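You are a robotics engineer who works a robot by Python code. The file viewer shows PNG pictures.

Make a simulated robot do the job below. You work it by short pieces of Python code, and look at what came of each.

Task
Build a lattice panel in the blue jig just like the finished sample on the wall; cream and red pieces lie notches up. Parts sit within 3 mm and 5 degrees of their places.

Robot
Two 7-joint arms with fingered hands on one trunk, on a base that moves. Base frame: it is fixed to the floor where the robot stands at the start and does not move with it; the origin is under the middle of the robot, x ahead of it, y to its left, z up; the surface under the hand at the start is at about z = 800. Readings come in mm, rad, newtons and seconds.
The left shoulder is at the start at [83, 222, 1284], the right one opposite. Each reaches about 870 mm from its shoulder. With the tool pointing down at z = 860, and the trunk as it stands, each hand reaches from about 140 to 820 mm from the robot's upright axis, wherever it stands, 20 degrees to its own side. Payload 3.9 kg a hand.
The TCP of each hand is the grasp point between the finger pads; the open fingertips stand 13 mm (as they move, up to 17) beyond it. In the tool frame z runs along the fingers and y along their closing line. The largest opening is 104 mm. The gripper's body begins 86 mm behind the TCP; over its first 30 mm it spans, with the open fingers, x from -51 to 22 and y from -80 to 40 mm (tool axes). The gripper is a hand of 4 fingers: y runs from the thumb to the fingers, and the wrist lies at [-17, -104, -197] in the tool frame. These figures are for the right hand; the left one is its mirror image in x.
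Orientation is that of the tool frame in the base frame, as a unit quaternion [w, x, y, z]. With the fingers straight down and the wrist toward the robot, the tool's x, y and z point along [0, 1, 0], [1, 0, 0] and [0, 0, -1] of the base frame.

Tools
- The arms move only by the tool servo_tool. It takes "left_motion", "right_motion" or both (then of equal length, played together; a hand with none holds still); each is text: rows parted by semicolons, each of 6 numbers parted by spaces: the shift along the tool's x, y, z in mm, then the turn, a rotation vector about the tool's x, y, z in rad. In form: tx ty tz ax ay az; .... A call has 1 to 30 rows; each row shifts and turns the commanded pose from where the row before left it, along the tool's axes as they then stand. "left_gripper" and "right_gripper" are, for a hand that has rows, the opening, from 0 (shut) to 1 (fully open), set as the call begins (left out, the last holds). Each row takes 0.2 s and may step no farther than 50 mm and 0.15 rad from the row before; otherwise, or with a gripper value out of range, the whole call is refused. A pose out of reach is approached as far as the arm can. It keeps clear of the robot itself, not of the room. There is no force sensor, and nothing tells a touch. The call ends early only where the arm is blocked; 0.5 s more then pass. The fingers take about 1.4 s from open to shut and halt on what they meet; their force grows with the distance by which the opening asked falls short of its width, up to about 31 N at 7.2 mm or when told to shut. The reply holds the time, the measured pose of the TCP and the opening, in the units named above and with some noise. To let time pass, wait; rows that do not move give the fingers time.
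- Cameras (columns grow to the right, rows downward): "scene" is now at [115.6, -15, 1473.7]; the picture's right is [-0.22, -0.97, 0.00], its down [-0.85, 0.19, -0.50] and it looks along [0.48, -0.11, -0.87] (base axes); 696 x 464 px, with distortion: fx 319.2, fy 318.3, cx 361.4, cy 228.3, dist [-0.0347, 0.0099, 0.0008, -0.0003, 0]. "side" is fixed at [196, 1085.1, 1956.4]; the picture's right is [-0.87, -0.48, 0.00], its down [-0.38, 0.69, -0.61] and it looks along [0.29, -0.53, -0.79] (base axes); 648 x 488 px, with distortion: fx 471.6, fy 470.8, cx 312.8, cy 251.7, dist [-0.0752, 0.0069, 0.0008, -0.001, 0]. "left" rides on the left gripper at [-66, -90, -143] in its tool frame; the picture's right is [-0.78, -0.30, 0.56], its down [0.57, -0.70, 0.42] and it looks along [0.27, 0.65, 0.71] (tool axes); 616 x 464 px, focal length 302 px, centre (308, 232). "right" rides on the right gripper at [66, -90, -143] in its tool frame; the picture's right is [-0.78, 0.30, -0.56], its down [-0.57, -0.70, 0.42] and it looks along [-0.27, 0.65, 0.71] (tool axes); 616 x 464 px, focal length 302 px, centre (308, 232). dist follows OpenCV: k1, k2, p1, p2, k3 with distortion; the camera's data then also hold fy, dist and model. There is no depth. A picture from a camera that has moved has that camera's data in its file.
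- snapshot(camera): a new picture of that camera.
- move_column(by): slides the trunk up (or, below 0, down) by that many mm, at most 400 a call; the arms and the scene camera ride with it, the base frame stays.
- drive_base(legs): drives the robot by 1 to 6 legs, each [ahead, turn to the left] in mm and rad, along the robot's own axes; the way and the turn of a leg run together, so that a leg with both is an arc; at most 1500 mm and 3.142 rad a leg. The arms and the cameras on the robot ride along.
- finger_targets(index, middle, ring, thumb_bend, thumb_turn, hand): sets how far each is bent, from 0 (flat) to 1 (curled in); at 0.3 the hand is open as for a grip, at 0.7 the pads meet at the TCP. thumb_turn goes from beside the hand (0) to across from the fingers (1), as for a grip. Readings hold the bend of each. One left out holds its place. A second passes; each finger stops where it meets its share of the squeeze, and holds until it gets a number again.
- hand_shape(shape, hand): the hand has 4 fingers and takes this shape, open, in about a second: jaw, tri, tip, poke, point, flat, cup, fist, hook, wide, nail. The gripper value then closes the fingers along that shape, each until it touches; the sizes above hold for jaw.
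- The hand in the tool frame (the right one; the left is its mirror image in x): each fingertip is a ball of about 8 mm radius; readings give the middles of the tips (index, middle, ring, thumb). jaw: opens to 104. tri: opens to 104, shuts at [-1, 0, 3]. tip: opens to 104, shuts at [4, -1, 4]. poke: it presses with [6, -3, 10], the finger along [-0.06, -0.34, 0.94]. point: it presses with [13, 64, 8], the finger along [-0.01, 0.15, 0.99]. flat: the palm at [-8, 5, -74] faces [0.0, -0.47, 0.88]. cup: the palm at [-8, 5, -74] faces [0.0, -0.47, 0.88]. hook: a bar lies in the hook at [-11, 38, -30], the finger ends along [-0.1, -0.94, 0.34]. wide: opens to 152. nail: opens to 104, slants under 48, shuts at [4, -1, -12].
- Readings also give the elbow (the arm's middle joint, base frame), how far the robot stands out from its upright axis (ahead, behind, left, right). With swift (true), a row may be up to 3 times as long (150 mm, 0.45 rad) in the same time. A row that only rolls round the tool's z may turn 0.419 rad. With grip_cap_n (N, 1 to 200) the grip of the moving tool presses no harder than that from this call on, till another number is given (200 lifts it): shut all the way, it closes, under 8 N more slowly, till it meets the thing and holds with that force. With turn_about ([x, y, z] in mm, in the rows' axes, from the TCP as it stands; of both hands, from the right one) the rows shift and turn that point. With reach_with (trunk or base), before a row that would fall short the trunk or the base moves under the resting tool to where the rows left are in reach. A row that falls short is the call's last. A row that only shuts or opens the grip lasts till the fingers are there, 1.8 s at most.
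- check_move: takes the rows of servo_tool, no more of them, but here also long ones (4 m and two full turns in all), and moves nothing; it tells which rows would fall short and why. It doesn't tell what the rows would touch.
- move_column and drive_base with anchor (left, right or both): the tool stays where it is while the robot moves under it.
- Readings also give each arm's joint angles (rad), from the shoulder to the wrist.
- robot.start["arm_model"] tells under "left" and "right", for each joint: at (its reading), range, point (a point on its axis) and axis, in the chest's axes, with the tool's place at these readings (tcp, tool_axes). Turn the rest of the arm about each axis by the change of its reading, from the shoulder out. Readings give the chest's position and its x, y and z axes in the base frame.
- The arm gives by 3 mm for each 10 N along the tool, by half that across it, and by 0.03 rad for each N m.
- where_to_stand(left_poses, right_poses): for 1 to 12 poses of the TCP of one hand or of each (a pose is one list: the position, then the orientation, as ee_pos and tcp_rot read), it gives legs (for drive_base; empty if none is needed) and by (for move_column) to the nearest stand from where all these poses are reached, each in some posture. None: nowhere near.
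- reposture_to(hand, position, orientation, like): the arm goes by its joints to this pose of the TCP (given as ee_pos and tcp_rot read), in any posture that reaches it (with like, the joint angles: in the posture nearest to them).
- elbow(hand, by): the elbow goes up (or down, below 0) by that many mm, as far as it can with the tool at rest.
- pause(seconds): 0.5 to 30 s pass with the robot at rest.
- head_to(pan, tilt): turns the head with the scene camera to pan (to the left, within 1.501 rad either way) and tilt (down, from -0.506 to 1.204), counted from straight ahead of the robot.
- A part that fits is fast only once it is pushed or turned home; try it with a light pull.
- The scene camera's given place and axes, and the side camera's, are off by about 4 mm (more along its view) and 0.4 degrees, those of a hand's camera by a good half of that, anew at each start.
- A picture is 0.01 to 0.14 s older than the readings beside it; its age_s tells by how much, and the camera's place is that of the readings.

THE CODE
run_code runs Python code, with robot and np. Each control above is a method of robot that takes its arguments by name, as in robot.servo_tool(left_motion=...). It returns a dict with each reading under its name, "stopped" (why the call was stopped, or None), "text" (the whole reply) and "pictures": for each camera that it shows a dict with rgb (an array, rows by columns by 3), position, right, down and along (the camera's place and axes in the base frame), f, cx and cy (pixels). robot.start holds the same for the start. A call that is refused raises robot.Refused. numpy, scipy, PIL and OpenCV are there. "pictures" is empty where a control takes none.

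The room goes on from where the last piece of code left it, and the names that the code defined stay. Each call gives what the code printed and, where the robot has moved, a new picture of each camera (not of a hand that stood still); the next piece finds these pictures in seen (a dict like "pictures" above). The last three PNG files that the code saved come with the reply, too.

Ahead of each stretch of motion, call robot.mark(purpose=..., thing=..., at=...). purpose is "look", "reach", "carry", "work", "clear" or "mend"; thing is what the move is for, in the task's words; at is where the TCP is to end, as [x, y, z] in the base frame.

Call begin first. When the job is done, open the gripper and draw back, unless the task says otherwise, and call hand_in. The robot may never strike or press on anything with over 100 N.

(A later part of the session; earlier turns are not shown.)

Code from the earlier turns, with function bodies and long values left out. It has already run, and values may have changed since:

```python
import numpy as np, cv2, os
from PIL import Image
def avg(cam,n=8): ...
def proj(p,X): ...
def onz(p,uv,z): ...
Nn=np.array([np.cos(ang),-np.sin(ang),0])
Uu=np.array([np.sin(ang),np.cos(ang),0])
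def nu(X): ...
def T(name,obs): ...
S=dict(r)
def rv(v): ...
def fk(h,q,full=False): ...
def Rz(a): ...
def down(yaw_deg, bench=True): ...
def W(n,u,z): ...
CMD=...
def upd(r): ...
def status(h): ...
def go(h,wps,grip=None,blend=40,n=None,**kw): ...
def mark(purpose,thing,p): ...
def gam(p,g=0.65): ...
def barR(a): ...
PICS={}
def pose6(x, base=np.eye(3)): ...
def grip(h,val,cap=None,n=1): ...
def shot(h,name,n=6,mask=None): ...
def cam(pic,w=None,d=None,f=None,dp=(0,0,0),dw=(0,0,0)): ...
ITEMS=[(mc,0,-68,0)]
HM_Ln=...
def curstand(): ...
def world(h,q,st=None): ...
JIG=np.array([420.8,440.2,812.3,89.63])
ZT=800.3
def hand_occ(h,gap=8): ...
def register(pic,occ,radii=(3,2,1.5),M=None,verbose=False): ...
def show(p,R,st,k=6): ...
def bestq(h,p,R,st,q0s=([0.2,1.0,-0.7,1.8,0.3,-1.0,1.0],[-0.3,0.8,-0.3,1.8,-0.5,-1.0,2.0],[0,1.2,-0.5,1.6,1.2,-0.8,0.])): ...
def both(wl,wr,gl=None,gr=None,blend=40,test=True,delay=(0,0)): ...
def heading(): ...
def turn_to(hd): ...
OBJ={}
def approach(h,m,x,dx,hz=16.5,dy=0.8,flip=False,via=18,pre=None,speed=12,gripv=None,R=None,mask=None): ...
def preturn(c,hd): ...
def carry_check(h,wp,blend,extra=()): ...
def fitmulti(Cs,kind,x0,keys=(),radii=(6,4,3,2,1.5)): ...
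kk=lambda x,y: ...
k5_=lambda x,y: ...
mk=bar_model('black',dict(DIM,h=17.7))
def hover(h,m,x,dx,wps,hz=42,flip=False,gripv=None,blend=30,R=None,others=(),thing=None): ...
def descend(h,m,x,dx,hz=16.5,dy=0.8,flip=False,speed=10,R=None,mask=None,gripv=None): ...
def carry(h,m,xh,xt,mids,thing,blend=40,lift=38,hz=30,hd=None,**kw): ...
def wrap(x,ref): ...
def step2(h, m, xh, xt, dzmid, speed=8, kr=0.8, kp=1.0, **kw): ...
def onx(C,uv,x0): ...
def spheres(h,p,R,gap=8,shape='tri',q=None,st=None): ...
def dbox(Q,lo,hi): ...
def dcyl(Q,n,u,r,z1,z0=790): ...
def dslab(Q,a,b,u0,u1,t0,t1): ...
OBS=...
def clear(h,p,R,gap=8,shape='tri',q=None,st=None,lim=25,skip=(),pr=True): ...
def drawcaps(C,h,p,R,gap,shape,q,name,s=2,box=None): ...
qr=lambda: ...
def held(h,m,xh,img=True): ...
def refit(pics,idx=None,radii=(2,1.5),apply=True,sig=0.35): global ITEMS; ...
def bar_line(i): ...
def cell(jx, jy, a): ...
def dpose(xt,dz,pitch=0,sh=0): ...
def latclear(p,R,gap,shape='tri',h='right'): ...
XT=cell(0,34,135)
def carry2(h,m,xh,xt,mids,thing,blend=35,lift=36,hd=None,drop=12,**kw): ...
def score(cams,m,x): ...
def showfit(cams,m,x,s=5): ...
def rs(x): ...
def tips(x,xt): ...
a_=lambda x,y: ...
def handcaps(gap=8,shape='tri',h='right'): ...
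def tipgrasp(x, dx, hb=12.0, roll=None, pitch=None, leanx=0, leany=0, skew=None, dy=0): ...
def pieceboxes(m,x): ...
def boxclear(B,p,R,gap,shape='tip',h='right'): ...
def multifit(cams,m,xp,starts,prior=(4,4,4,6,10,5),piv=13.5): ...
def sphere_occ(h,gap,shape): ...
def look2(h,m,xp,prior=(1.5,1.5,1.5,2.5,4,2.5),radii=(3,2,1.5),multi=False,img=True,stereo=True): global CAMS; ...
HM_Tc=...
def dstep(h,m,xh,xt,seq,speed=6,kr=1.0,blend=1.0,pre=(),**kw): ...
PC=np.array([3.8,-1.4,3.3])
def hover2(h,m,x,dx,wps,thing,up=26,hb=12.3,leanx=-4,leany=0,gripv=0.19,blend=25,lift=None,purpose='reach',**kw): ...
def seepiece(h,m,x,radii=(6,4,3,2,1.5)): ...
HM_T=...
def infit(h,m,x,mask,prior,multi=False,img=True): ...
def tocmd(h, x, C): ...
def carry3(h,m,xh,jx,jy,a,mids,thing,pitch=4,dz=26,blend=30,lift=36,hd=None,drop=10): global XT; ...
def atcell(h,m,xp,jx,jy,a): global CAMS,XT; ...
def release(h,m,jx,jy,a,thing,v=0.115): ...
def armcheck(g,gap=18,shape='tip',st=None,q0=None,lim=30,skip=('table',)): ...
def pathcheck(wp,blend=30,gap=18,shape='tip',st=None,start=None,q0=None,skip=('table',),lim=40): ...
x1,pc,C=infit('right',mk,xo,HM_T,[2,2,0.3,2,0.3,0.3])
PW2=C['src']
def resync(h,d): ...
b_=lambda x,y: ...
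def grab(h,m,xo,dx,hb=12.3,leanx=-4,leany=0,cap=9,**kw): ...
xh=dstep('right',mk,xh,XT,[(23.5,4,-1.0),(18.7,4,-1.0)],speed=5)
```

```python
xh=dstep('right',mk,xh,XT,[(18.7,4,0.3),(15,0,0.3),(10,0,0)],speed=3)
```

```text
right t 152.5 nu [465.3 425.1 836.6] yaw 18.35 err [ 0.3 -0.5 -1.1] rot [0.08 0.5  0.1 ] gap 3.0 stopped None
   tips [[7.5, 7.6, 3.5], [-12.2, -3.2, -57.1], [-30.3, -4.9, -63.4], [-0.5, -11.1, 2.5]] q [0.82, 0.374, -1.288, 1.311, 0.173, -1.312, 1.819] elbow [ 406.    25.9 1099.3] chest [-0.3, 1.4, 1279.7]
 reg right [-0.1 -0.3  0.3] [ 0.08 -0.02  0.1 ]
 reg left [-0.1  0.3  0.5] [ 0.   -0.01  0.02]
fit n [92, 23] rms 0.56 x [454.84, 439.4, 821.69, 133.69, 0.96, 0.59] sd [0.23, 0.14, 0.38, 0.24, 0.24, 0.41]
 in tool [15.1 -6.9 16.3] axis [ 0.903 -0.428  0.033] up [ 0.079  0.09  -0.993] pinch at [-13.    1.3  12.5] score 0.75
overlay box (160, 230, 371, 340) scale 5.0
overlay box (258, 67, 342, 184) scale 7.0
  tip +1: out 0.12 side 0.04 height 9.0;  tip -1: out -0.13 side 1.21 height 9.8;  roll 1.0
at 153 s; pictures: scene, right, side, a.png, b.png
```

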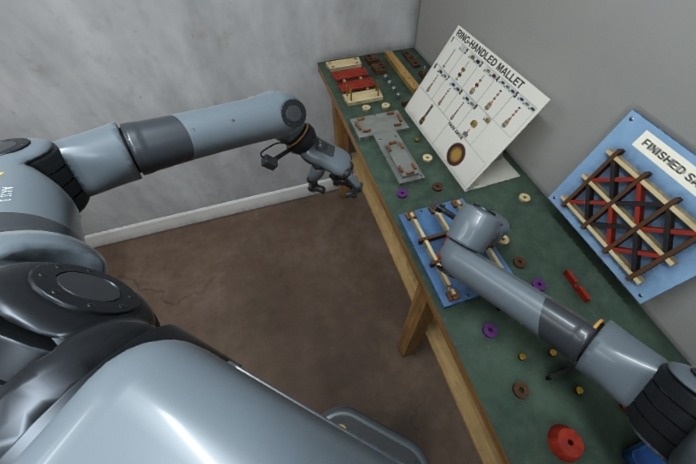

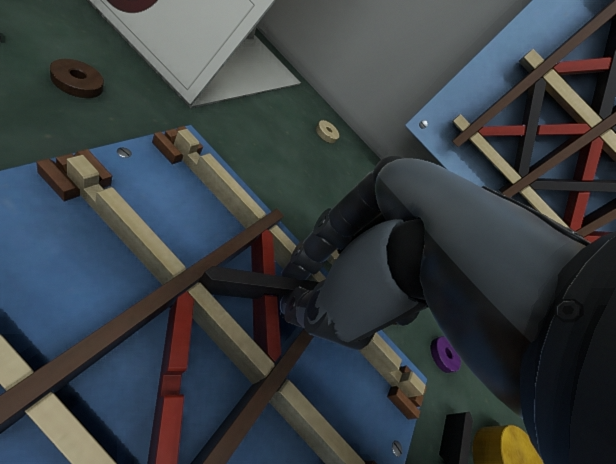

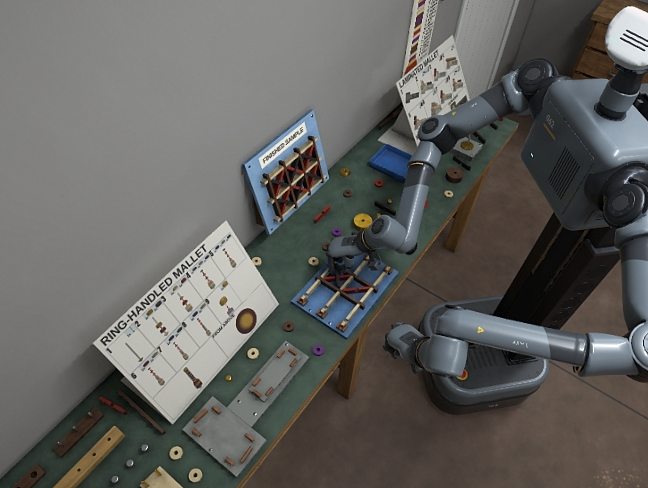

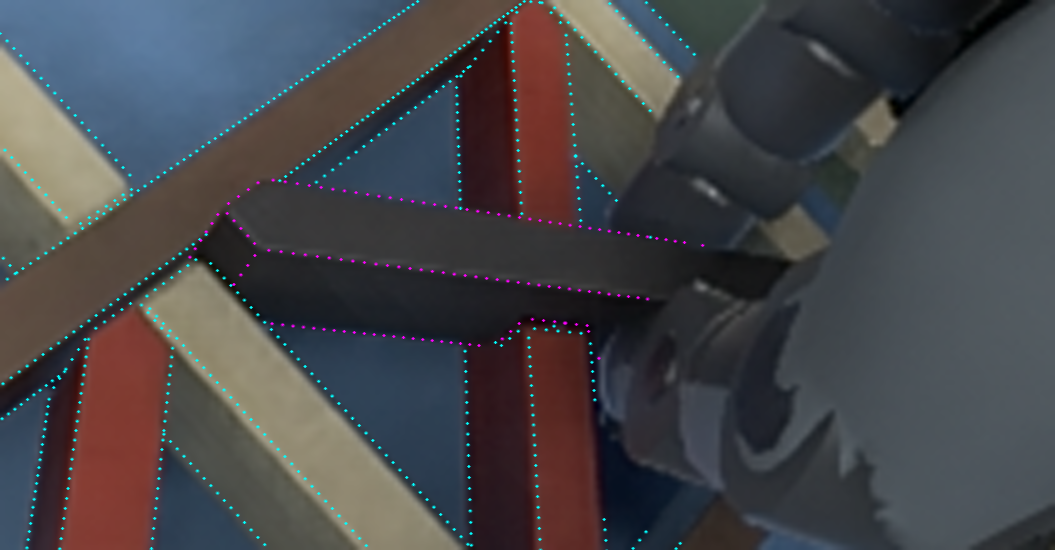

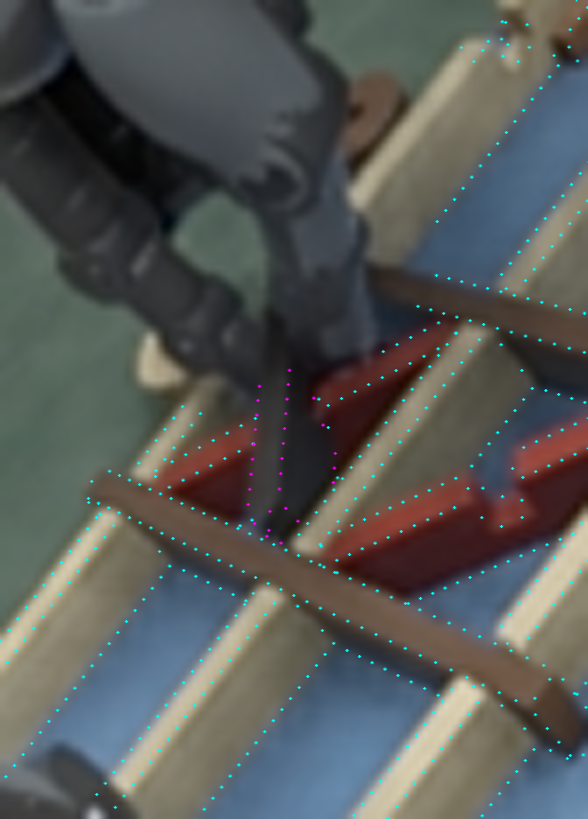

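```python
xh=dstep('right',mk,xh,XT,[(6.3,0,0)],speed=3,img=False)
print(latclear(*CMD['right'],2,'tip'),latclear(*CMD['right'],10,'tip'))
assert xh[2]-JIG[2]<7.6 and abs(xh[5])<2.5
x=release('right',mk,0,-34,45,'black piece',v=0.10)
```

```text
right t 153.3 nu [466.1 427.1 834.2] yaw 18.95 err [ 0.5  1.3 -0.2] rot [ 0.13  0.26 -0.03] gap 3.0 stopped None
   tips [[7.5, 7.6, 3.5], [-12.2, -3.2, -57.1], [-30.3, -4.9, -63.4], [-0.5, -11.1, 2.5]] q [0.81, 0.38, -1.295, 1.311, 0.147, -1.285, 1.833] elbow [ 405.6   20.6 1096.6] chest [-0.4, 1.6, 1279.7]
 reg right [ 0.1 -0.1  0. ] [0.14 0.04 0.15]
 reg left [0.  0.3 0.5] [ 0.01 -0.01  0.02]
fit n [92, 19] rms 0.59 x [455.37, 440.77, 818.12, 135.12, -0.15, -1.14] sd [0.25, 0.21, 0.45, 0.32, 0.25, 0.56]
 in tool [15.9 -7.1 16.6] axis [ 0.899 -0.437  0.008] up [ 0.057  0.1   -0.993] pinch at [-13.5   1.7  13.1] score 0.79
  tip +1: out 0.72 side -0.25 height 6.7;  tip -1: out -0.74 side -1.16 height 5.0;  roll -0.1
{'index': 2.4, 'middle': 25.6, 'thumb': -0.1} {'index': 2.3, 'middle': 25.6, 'thumb': -1.8}
right t 154.5 nu [466.3 427.  834.5] yaw 18.95 err [0.7 1.2 0.1] rot [ 0.13  0.26 -0.03] gap 8.7 stopped None
   tips [[7.0, 11.7, 4.9], [-10.9, -2.7, -54.6], [-30.6, -5.7, -61.7], [0.1, -13.3, 2.7]] q [0.81, 0.38, -1.295, 1.311, 0.147, -1.285, 1.833] elbow [ 405.6   20.6 1096.6] chest [-0.3, 1.5, 1279.7]
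 reg right [ 0.2 -0.1  0.1] [0.16 0.02 0.16]
 reg left [-0.1  0.3  0.5] [ 0.01 -0.01  0.02]
fit n [72, 15] rms 0.59 x [454.2, 440.66, 812.31, 134.9, 1.41, 0.56] sd [0.51, 0.3, 0.56, 0.53, 0.81, 1.0]
 in tool [15.8 -9.  22.5] axis [ 0.899 -0.437  0.038] up [ 0.096  0.112 -0.989] pinch at [-14.9   1.   18.7] score 0.77
overlay box (154, 237, 364, 344) scale 5.0
overlay box (262, 72, 344, 188) scale 7.0
  tip +1: out 1.47 side 0.50 height -0.4;  tip -1: out -1.47 side -0.09 height 0.4;  roll 1.4
at 155 s; pictures: scene, right, side, a.png, b.png
```

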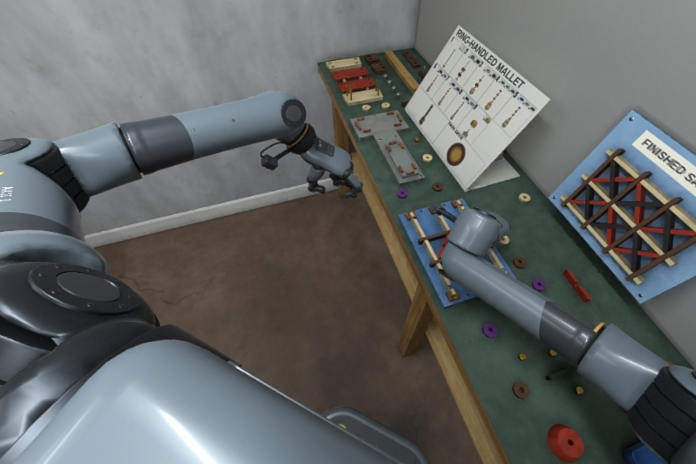

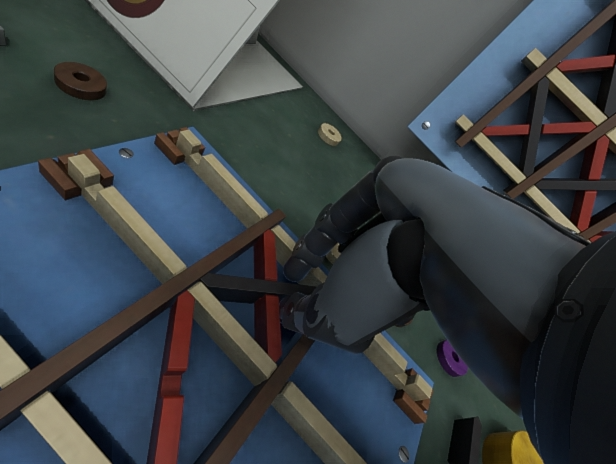

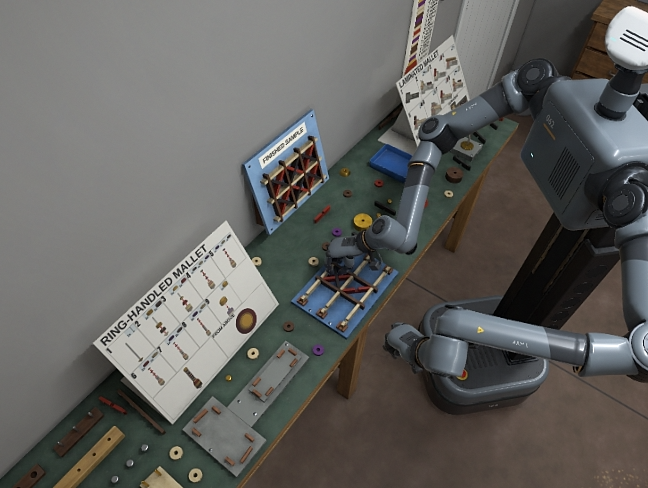

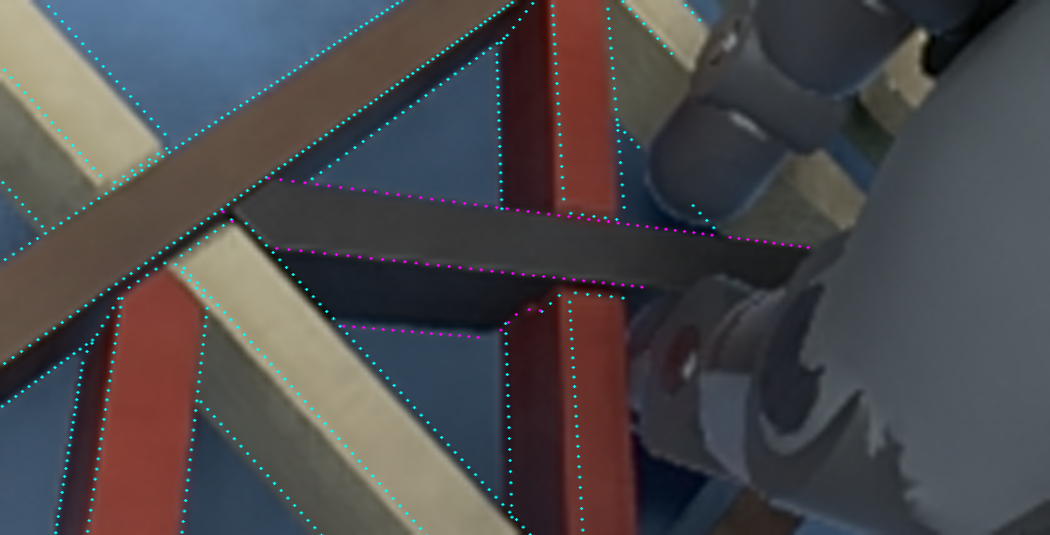

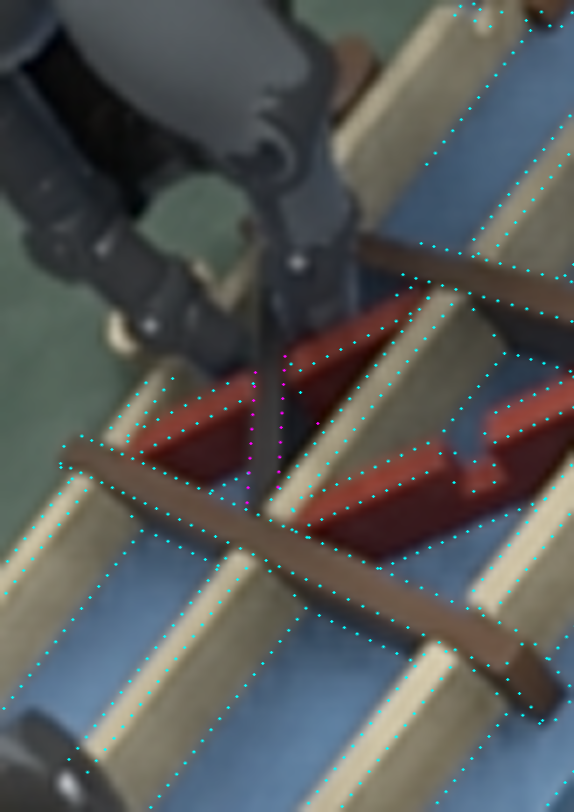

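```python
ITEMS.append((mk,-0.2,-34.0,45.0))
def spheres(h,p,R,gap=8,shape='tri',q=None,st=None):
    P=[];r=[];N=[]
    for nm,a,b,r0,r1 in handcaps(gap,shape,h):
        k=max(int(np.linalg.norm(b-a)/6),2)
        for t in np.linspace(0,1,k+1): P.append(p+R@(a+(b-a)*t)); r.append(r0+(r1-r0)*t); N.append(nm)
    if q is not None:
        st=st or curstand(); pts=world(h,q,st)[2]; ax=fk(h,q,True)[3]@Rz(st[2]).T; a6=ax[5]*SG6; w=pts[5]; el=pts[3]
        for nm,a,b,r0,r1 in [('wr6',w-a6*12,w+a6*35,36,38),('fore',w+a6*52,w+(el-w)*0.62+a6*14,31,36),('fore',w+(el-w)*0.62+a6*8,el,40,52),('upper',el,pts[1],52,60)]:
            for t in np.linspace(0,1,12): P.append(a+(b-a)*t); r.append(r0+(r1-r0)*t); N.append(nm)
    P=np.array(P); return np.c_[P@Nn,P@Uu,P[:,2]],np.array(r),np.array(N)
q_=np.array([0.716,0.616,-1.216,1.595,0.637,-0.67,0.473]); st=curstand(); print('axis6 in nu',nu(fk('right',q_,True)[3][5]@Rz(st[2]).T*100))
SG6=-1 if (fk('right',q_,True)[3][5]@Rz(st[2]).T)@Nn>0 else 1; print(SG6)
SD2=avg('side',4); SC2=avg('scene',4); p,R=CMD['right']
drawcaps(SD2,'right',p,R,9,'tip',qr(),'a.png',s=4,box=(300,60,560,330))
drawcaps(SC2,'right',p,R,9,'tip',qr(),'b.png',s=3,box=(390,150,696,464))
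C1=cam(PICS['r114']); C2=cam(PICS['r115'])
Image.fromarray(np.hstack([cv2.resize(gam(C1)[85:125,358:398],None,fx=12,fy=12,interpolation=cv2.INTER_CUBIC),cv2.resize(gam(C2)[73:113,370:410],None,fx=12,fy=12,interpolation=cv2.INTER_CUBIC),cv2.resize(gam(SD2)[152:192,325:365],None,fx=12,fy=12,interpolation=cv2.INTER_CUBIC)])).save('c.png')
```

```text
axis6 in nu [89.5 36.4 25.7]
-1
at 155 s; pictures: a.png, b.png, c.png
```

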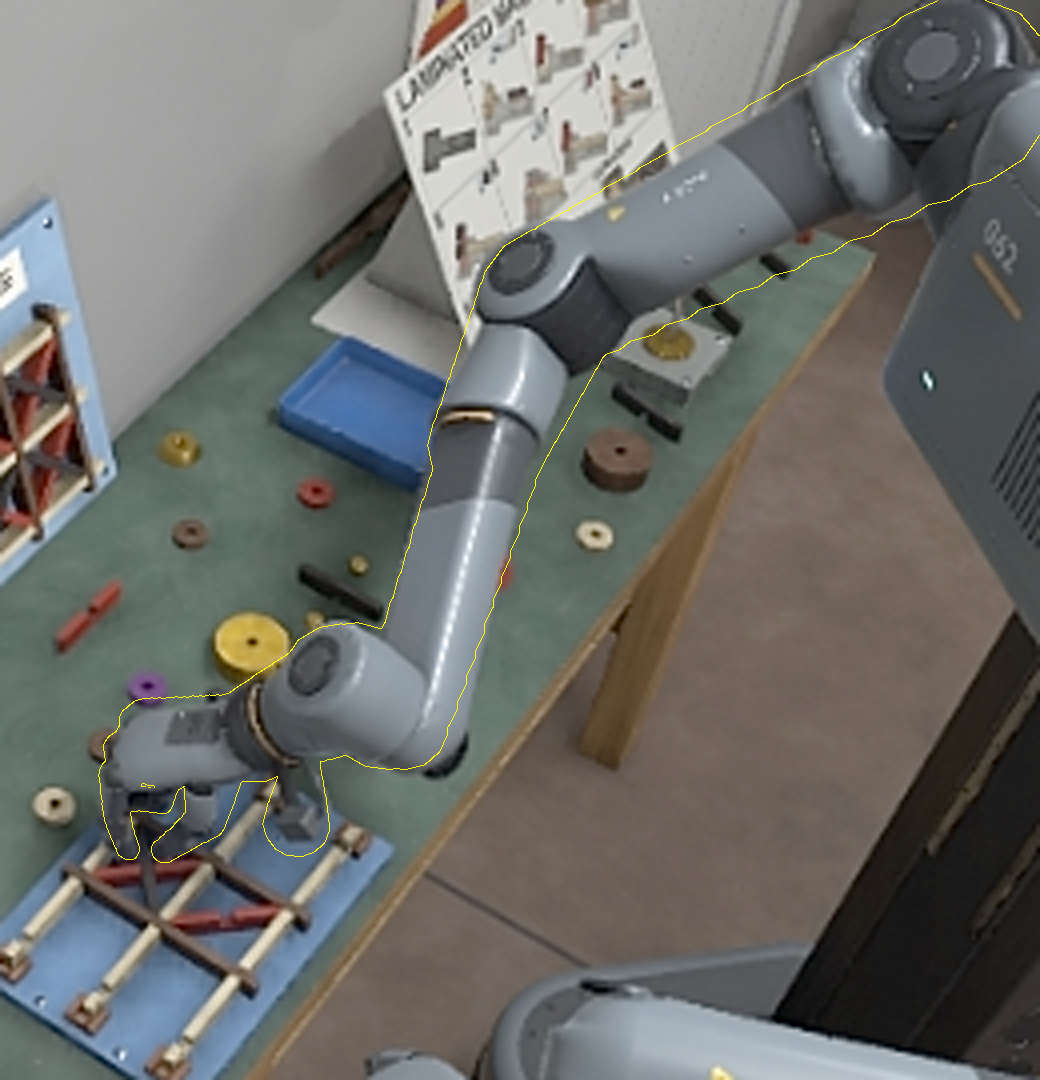

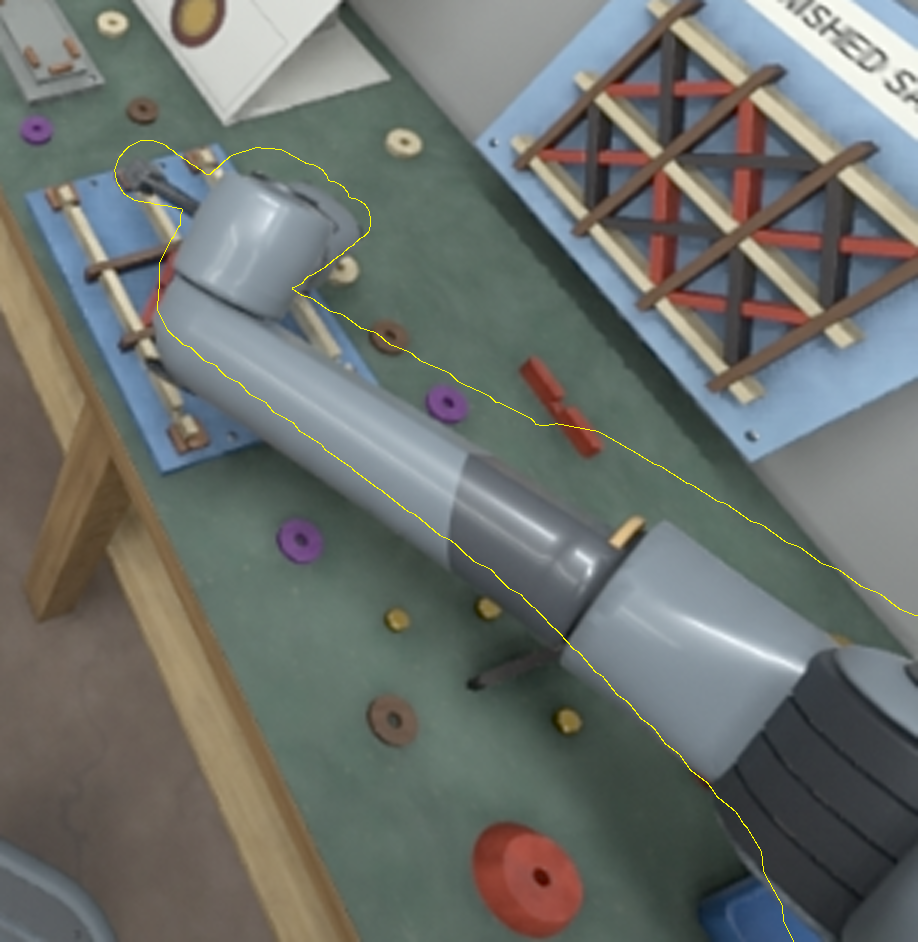

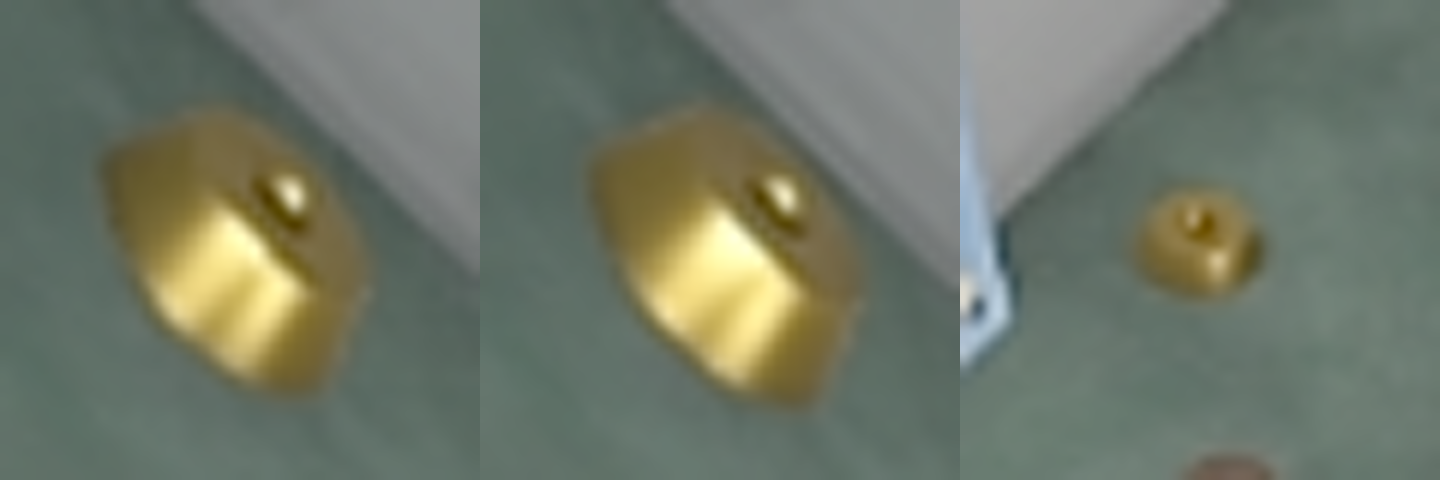

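```python
X=T('cap',[(C1,(358+283/12,85+202/12)),(C2,(370+295/12,73+203/12)),(SD2,(325+235/12,152+222/12))])
print('base r',np.linalg.norm(onz(C1,(358+100/12,85+165/12),800.3)-onz(C1,(358+310/12,85+400/12),800.3))/2, nu(onz(cam(PW2),(42,228),800.3)),nu(onz(cam(PW2),(15,262),800.3)))
def spheres(h,p,R,gap=8,shape='tri',q=None,st=None):
    key=(round(gap,1),shape,h)
    if key not in _HC:
        P=[];r=[];N=[]
        for nm,a,b,r0,r1 in handcaps(gap,shape,h):
            k=max(int(np.linalg.norm(b-a)/6),2)
            for t in np.linspace(0,1,k+1): P.append(a+(b-a)*t); r.append(r0+(r1-r0)*t); N.append(nm)
        _HC[key]=(np.array(P),r,N)
    P,r,N=_HC[key]; P=list(p+P@R.T); r=list(r); N=list(N)
    if q is not None:
        st=st or curstand(); pts=world(h,q,st)[2]; ax=fk(h,q,True)[3]@Rz(st[2]).T; a6=ax[5]*SG6; w=pts[5]; el=pts[3]
        for nm,a,b,r0,r1 in [('wr6',w-a6*10,w+a6*35,36,38),('fore',w+a6*60,w+(el-w)*0.62+a6*20,31,36),('fore',w+(el-w)*0.62+a6*10,el,40,52),('upper',el,pts[1],52,60)]:
            for t in np.linspace(0,1,12): P.append(a+(b-a)*t); r.append(r0+(r1-r0)*t); N.append(nm)
    P=np.array(P); return np.c_[P@Nn,P@Uu,P[:,2]],np.array(r),np.array(N)
_HC={}
OBS['wall']=lambda Q:752.8-Q[:,0]
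OBS['foot']=lambda Q:dbox(Q,(517,-627,790),(700.3,-182.5,803.5))
OBS['gusset']=lambda Q:np.maximum(dbox(Q,(520,-271,800),(690,-265,1060)),-((Q[:,0]-515)*0.875-(Q[:,2]-800)*0.484))
def dtray(Q):
    o=dbox(Q,(490,-163,790),(651,-39,825)); i=dbox(Q,(500,-153,806),(641,-49,1200)); return np.maximum(o,-i)
OBS['tray']=dtray
xb4=np.array(OBJ['b4'],float); print(xb4)
def b4pose(v,dx=74.5,hb=13.0):
    p,R=pose6(xb4); c=p+R@[dx,0,hb]
    Rt=R@np.diag([1,-1,-1.])@rv([0,np.radians(v[0]),0])@rv([np.radians(v[1]),0,0])@rv([0,0,np.radians(v[2])]); return c-Rt@PC,Rt
PL=np.array([0.41,0.907,0.10]); PL/=np.linalg.norm(PL)   # natural pinch line, thumb to index
def mism(Rt,x=None):
    R=pose6(xb4 if x is None else x)[1]; d=R.T@Rt@PL; return np.degrees(np.arctan2(d[0],-d[1])),np.degrees(np.arctan2(d[2],-d[1]))
for v in[(-36,-18,25),(-42,-18,15),(-45,-16,10),(-45,-20,5),(-50,-16,0),(-40,-14,10)]:
    g=b4pose(v); print(v,'mismatch yaw,roll',np.round(mism(g[1]),1)); clear('right',*g,13,'tip',lim=20)
```

```text
cap [698.7 -53.5 810.9] nu [699.6  39.4 810.9] [array([0.05, 0.24]), array([ 0.22, -0.27]), array([-0.04,  0.1 ])]
base r 19.059634105122054 [706.7  21.6 800.3] [687.4  22.2 800.3]
[ 727.22443137 -325.39830728  800.37421739   89.90929385    0.
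    0.        ]
(-36, -18, 25) mismatch yaw,roll [ 6.7 10.4]
    {'wall': (1.1, 'index'), 'table': (-0.3, 'thumb'), 'signL': (-9.4, 'wrist'), 'gusset': (4.7, 'ring'), 'tray': (13.5, 'cam'), 'foot': (2.7, 'thumb')}
(-42, -18, 15) mismatch yaw,roll [15.   2.8]
    {'wall': (0.4, 'index'), 'table': (1.4, 'thumb'), 'signL': (-10.0, 'wrist'), 'gusset': (10.7, 'ring'), 'tray': (10.0, 'cam'), 'foot': (3.6, 'thumb')}
(-45, -16, 10) mismatch yaw,roll [17.1 -3.2]
    {'wall': (-1.1, 'index'), 'table': (2.8, 'thumb'), 'signL': (-5.9, 'wrist'), 'gusset': (13.6, 'thumb'), 'tray': (12.6, 'cam'), 'foot': (4.9, 'thumb')}
(-45, -20, 5) mismatch yaw,roll [23.2 -4.5]
    {'wall': (1.5, 'index'), 'table': (3.0, 'thumb'), 'signL': (-18.9, 'wrist'), 'gusset': (11.4, 'thumb'), 'tray': (11.2, 'cam'), 'foot': (5.0, 'thumb')}
(-50, -16, 0) mismatch yaw,roll [ 23.  -13.5]
    {'wall': (-0.6, 'index'), 'table': (4.5, 'index'), 'signL': (-5.7, 'wrist'), 'gusset': (12.4, 'thumb'), 'tray': (14.0, 'cam'), 'foot': (7.1, 'thumb')}
(-40, -14, 10) mismatch yaw,roll [16.1 -3.2]
    {'wall': (-2.6, 'index'), 'table': (2.9, 'thumb'), 'signL': (-12.8, 'wrist'), 'gusset': (13.6, 'ring'), 'tray': (15.2, 'cam'), 'foot': (5.5, 'thumb')}
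at 155 s; pictures: none, as the robot has not moved
```

```python
from scipy.optimize import minimize
OBS['cap']=lambda Q:dcyl(Q,699.6,39.4,18,812)
def b4cost(v,mmax=20,pr=False,gap=12):
    g=b4pose(v[:3],dx=76,hb=13.2); Q,r,N=spheres('right',*g,gap,'tip')
    d={k:(OBS[k](Q)-r).min() for k in('wall','table','signL','gusset','tray','foot')}
    mm=np.hypot(*mism(g[1]))
    s=np.array([(d['wall']-1.0)*2,(d['table']-1.5)*2,d['signL']-6,d['gusset']-4,d['tray']-5,(d['foot']-2)*2,(mmax-mm)*1.5])
    if pr: print(np.round(v,1),{k:round(x,1) for k,x in d.items()},'mism',np.round(mism(g[1]),1))
    return np.log(np.exp(-s/1.0).sum())
for mmax in(14,20,26):
    best=min([minimize(b4cost,v0,args=(mmax,),method='Nelder-Mead',options=dict(xatol=0.2,fatol=0.02)) for v0 in[(-45,-16,15),(-55,-18,10),(-60,-15,25)]],key=lambda s:s.fun)
    b4cost(best.x,mmax,True)
```

```text
[-47.5 -17.7  18.2] {'wall': np.float64(0.6), 'table': np.float64(1.5), 'signL': np.float64(5.8), 'gusset': np.float64(15.9), 'tray': np.float64(4.6), 'foot': np.float64(3.4)} mism [12.9  3.6]
[-47.5 -17.7  18.2] {'wall': np.float64(0.6), 'table': np.float64(1.5), 'signL': np.float64(5.8), 'gusset': np.float64(15.9), 'tray': np.float64(4.6), 'foot': np.float64(3.4)} mism [12.9  3.6]
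[-47.5 -17.7  18.2] {'wall': np.float64(0.6), 'table': np.float64(1.5), 'signL': np.float64(5.8), 'gusset': np.float64(15.9), 'tray': np.float64(4.6), 'foot': np.float64(3.4)} mism [12.9  3.6]
at 155 s; pictures: none, as the robot has not moved
```

```python
ks=[k for k,p_ in PICS.items() if p_.get('hand')=='right' and 'cmd' in p_ and p_['cmd'][0]@Nn>690]; print(ks,[nu(PICS[k]['cmd'][0]) for k in ks])
def wallview(P_,n0,u0=-90,u1=90,z0=815,z1=990,s=1.5):
    C=cam(P_); us=np.arange(u1,u0,-1/s); zs=np.arange(z1,z0,-1/s)
    X=n0*Nn+us[None,:,None]*Uu+zs[:,None,None]*np.array([0,0,1.]); uv=(proj(C,X)-0.5).astype(np.float32)
    g_=np.log(P_['f32'].mean(2)+1).astype(np.float32); im=cv2.remap(g_,uv[...,0],uv[...,1],cv2.INTER_CUBIC)
    ok=(uv[...,0]>8)&(uv[...,0]<600)&(uv[...,1]>8)&((uv[...,1]<115)|((uv[...,0]<270)&(uv[...,1]<240)))
    hp=cv2.GaussianBlur(im,(0,0),1.0)-cv2.GaussianBlur(im,(0,0),5); ok=cv2.erode(ok.astype(np.uint8),np.ones((15,15)))>0
    return hp,ok
Pa,Pb=PICS[ks[0]],PICS[ks[2]]
for n0 in np.arange(744,784,2.0):
    a,oa=wallview(Pa,n0); b,ob=wallview(Pb,n0); m_=oa&ob; print(n0,round(float(np.corrcoef(a[m_],b[m_])[0,1]),3),end=' | ')
a,oa=wallview(Pa,753); b,ob=wallview(Pb,753)
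Image.fromarray(cv2.resize(np.clip(128+np.hstack([a*oa,b*ob])*12000,0,255).astype(np.uint8),None,fx=2.5,fy=2.5)).save('a.png')
```

```text
['r145', 'r146', 'r147', 'r148'] [array([ 704.9, -110.7,  841.7]), array([ 704. , -110.9,  828.8]), array([ 704.3, -110.8,  815.8]), array([ 704.3, -110.8,  815.8])]
744.0 0.895 | 746.0 0.839 | 748.0 0.817 | 750.0 0.822 | 752.0 0.797 | 754.0 0.712 | 756.0 0.533 | 758.0 0.387 | 760.0 0.366 | 762.0 0.367 | 764.0 0.348 | 766.0 0.346 | 768.0 0.33 | 770.0 0.315 | 772.0 0.29 | 774.0 0.272 | 776.0 0.262 | 778.0 0.234 | 780.0 0.221 | 782.0 0.198 |
at 155 s; pictures: a.png
```

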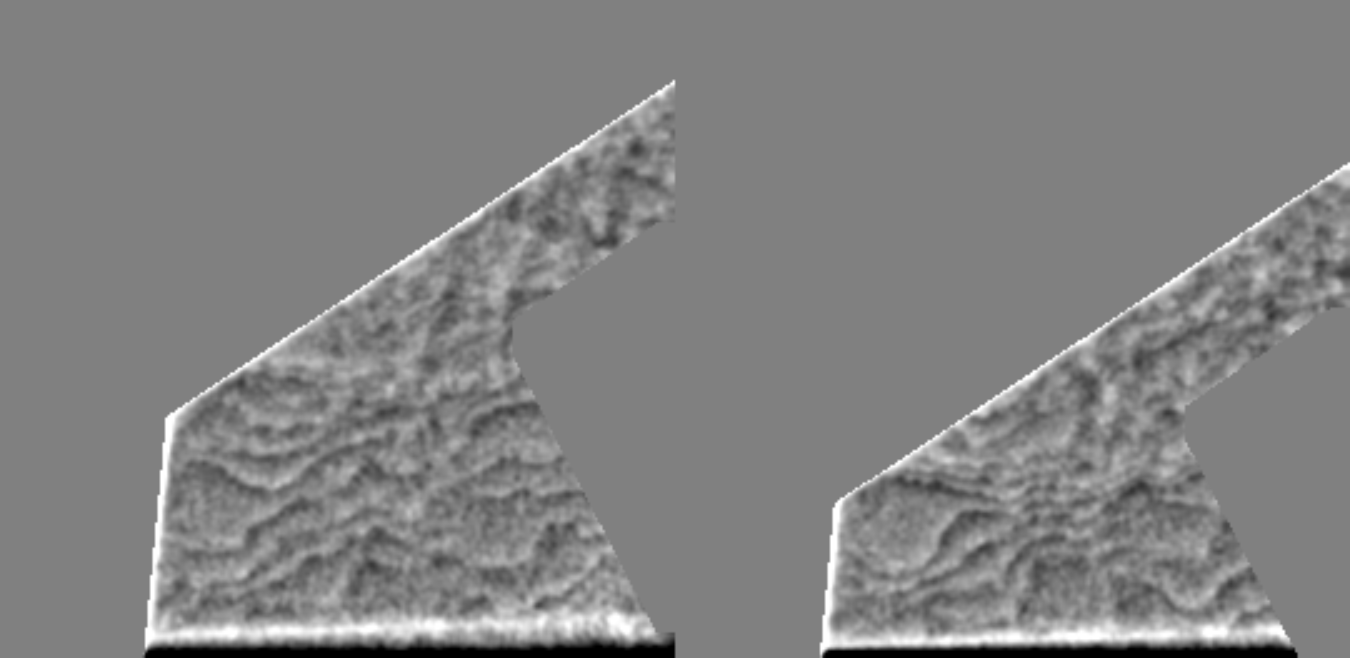

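```python
def wallimg(P_,n0,u0=-150,u1=90,z0=780,z1=990,s=3):
    C=cam(P_); us=np.arange(u1,u0,-1/s); zs=np.arange(z1,z0,-1/s)
    X=n0*Nn+us[None,:,None]*Uu+zs[:,None,None]*np.array([0,0,1.]); uv=(proj(C,X)-0.5).astype(np.float32)
    im=cv2.remap(P_['f32'].astype(np.float32),uv[...,0],uv[...,1],cv2.INTER_CUBIC); m_=np.median(im[im.sum(2)>150]); return np.clip(128+(im-m_)*5,0,255).astype(np.uint8)
Image.fromarray(np.hstack([wallimg(Pa,753),wallimg(Pb,753)])).save('a.png')
for P_ in(Pa,Pb):
    C=cam(P_); print(nu(C['position']),proj(C,W(753,0,800.3)),proj(C,W(753,0,818)))
```

```text
[620.8 -26.5 978.2] [124.8204237  195.23091948] [128.99253478 177.56343598]
[618.9 -25.5 956.3] [132.57350351 171.59984913] [137.70397778 150.83067362]
at 155 s; pictures: a.png
```

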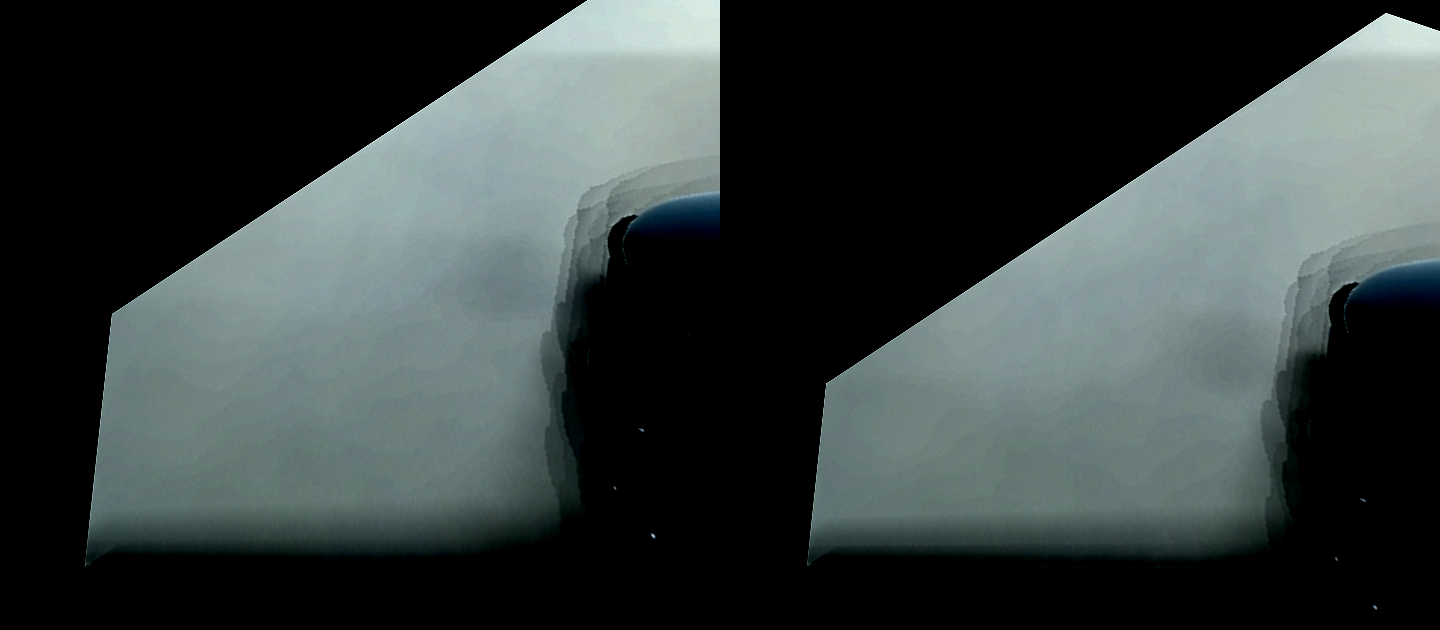

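```python
_hc0=handcaps
def handcaps(gap=8,shape='tri',h='right'):
    if shape!='point': return _hc0(gap,shape,h)
    ch=lambda nm,P,r:[(nm,np.array(P[i],float),np.array(P[i+1],float),r[i],r[i+1]) for i in range(len(P)-1)]
    c=[t for t in _hc0(2,'tip',h) if t[0] not in('index','thumb')]
    return c+ch('index',[PT,(13,60,-15),(13,55,-39),(13,31,-79)],[8,8.5,9.5,12])+ch('thumb',THP,[9,10.5,14,20])
PT=np.array([13,63,0.]); THP=[(-5,-12,-25),(0,-30,-35),(2,-40,-60),(2,-33,-96)]; _HC={}
def ppose(n,u,z,yaw,th,tl=0):
    R=down(yaw)@rv([np.radians(-th),0,0])@rv([0,np.radians(tl),0]); return W(n,u,z)-R@PT,R
for yaw,th,tl in[(-70,12,0),(-60,12,0),(-50,12,0),(-60,18,0),(-55,15,-8)]:
    print(yaw,th,tl)
    for n,u in[(727.2,-263),(705,-135),(682,-8)]:
        g=ppose(n,u,825,yaw,th,tl); clear('right',*g,0,'point',lim=25)
    show(*ppose(727.2,-263,825,yaw,th,tl),curstand(),k=3)
```

```text
-70 12 0
    {'wall': (16.4, 'cam'), 'table': (16.7, 'index'), 'gusset': (18.3, 'ring'), 'foot': (21.4, 'thumb')}
    {'table': (16.7, 'index'), 'tray': (4.5, 'thumb')}
    {'table': (16.7, 'index'), 'sample': (-10.9, 'cam')}
   [ 0.95  1.43 -1.87  1.29 -2.04  1.17 -0.7 ] m 0.70 elbow [ 487.7 -197.1 1272.4] rod 268
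   [ 0.42  1.43 -1.09  1.31 -2.3   1.36 -0.82] m 0.57 elbow [ 459.9 -244.6 1232.9] rod 219
   [ 0.01  1.28 -0.72  1.55  0.57 -1.52  2.49] m 0.48 elbow [ 416.2 -280.  1177.1] rod 153
-60 12 0
    {'wall': (17.6, 'index'), 'table': (16.7, 'index'), 'signL': (10.4, 'wrist'), 'gusset': (6.9, 'ring'), 'tray': (19.4, 'thumb'), 'foot': (21.4, 'thumb')}
    {'table': (16.7, 'index'), 'tray': (-0.1, 'thumb')}
    {'table': (16.7, 'index'), 'sample': (21.8, 'cam')}
   [ 0.93  1.5  -1.86  1.43 -2.21  1.11 -0.69] m 0.65 elbow [ 480.5 -215.1 1283.7] rod 250
   [-0.21  0.48  0.16  1.49 -0.35 -1.46  1.73] m 0.55 elbow [ 280.4 -228.  1026.2] rod 149
   [-0.12  1.34 -0.69  1.66  0.46 -1.41  2.46] m 0.55 elbow [ 404.8 -300.9 1193.8] rod 150
-50 12 0
    {'wall': (17.6, 'index'), 'table': (16.7, 'index'), 'signL': (-14.5, 'wrist'), 'gusset': (-5.1, 'ring'), 'tray': (24.9, 'thumb'), 'foot': (21.4, 'thumb')}
    {'table': (16.7, 'index'), 'tray': (-0.1, 'thumb')}
    {'table': (16.7, 'index')}
   [-0.35  0.55  0.12  1.59 -0.29 -1.33  1.69] m 0.68 elbow [ 262.  -265.5 1042.2] rod 125
   [-0.24  1.41 -0.67  1.73  0.34 -1.27  2.44] m 0.56 elbow [ 394.9 -317.8 1213.6] rod 146
   [ 0.89  1.58 -1.85  1.55 -2.39  1.04 -0.68] m 0.47 elbow [ 471.7 -232.4 1293.4] rod 228
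-60 18 0
    {'wall': (17.6, 'index'), 'table': (16.3, 'thumb'), 'signL': (19.6, 'wrist'), 'gusset': (13.3, 'ring'), 'tray': (10.6, 'thumb'), 'foot': (13.1, 'thumb')}
    {'table': (16.3, 'thumb'), 'tray': (-8.4, 'thumb')}
    {'table': (16.3, 'thumb'), 'sample': (22.2, 'cam')}
   [ 0.95  1.42 -1.92  1.39 -2.26  1.2  -0.6 ] m 0.60 elbow [ 487.9 -196.  1269.3] rod 254
   [-0.18  0.42  0.17  1.42 -0.52 -1.43  1.76] m 0.58 elbow [ 274.7 -211.9 1017.6] rod 166
   [-0.03  1.3  -0.82  1.61  0.39 -1.48  2.51] m 0.49 elbow [ 411.1 -288.6 1182.1] rod 147
-55 15 -8
    {'wall': (17.6, 'index'), 'table': (16.7, 'index'), 'signL': (19.9, 'wrist'), 'gusset': (12.2, 'ring'), 'tray': (16.2, 'thumb'), 'foot': (19.4, 'thumb')}
    {'table': (16.7, 'index'), 'tray': (-2.1, 'thumb')}
    {'table': (16.7, 'index'), 'sample': (18.6, 'cam')}
   [ 0.9   1.46 -1.82  1.39 -2.22  1.2  -0.83] m 0.65 elbow [ 483.3 -208.  1272.9] rod 253
   [ 0.19  1.44 -1.11  1.65  0.6  -1.41  2.46] m 0.54 elbow [ 437.6 -274.  1221.9] rod 187
   [-0.17  0.47  0.15  1.44 -0.41 -1.49  1.61] m 0.51 elbow [ 286.5 -218.6 1023.8] rod 156
at 155 s; pictures: none, as the robot has not moved
```

```python
c=CMD['right']; away=-barR(XT[3])[:,0]*1.2
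mark('clear','black piece',c[0]+[0,0,45])
go('right',[(c[0]+away+[0,0,8],c[1],6),(c[0]+away+[0,0,45],c[1],20)],blend=3)
upd(robot.hand_shape(shape='point',hand='right')); status('right'); print(S['right_bend'])
B=shot('left','lpoint',mask=HM_Ln); A=shot('right','rpoint')
CB=register(B,hand_occ('right'))[0]
tp=np.array(S['right_fingertips']); PT=tp[0].copy(); _HC={}
drawcaps(CB,'right',*CMD['right'],0,'point',None,'a.png',s=6,box=(190,0,400,190))
```

```text
right t 155.8 nu [467.6 425.7 879.9] yaw 18.95 err [1.2 0.7 0.5] rot [ 0.13  0.26 -0.03] gap 13.0 stopped None
   tips [[8.3, 12.8, 3.9], [-11.4, -3.6, -46.3], [-29.5, -6.7, -54.3], [0.1, -13.3, 2.7]] q [0.84, 0.442, -1.251, 1.45, 0.192, -1.381, 1.792] elbow [ 423.6   17.5 1109. ] chest [-0.4, 0.1, 1278.3]
right t 157.4 nu [467.7 426.  880.3] yaw 18.95 err [1.2 1.  0.9] rot [ 0.13  0.26 -0.03] gap 0.0 stopped None
   tips [[13.7, 66.4, -1.2], [-10.7, -7.3, -52.7], [-29.7, -11.2, -56.7], [21.2, 30.9, -25.2]] q [0.841, 0.44, -1.25, 1.449, 0.194, -1.382, 1.791] elbow [ 423.6   17.5 1109. ] chest [-0.3, 0.1, 1278.3]
[0.27, 0.98, 0.96, 0.93, 0.83]
 reg left [0.  0.2 0.4] [ 0.   -0.    0.01]
at 157 s; pictures: scene, right, side, a.png
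```

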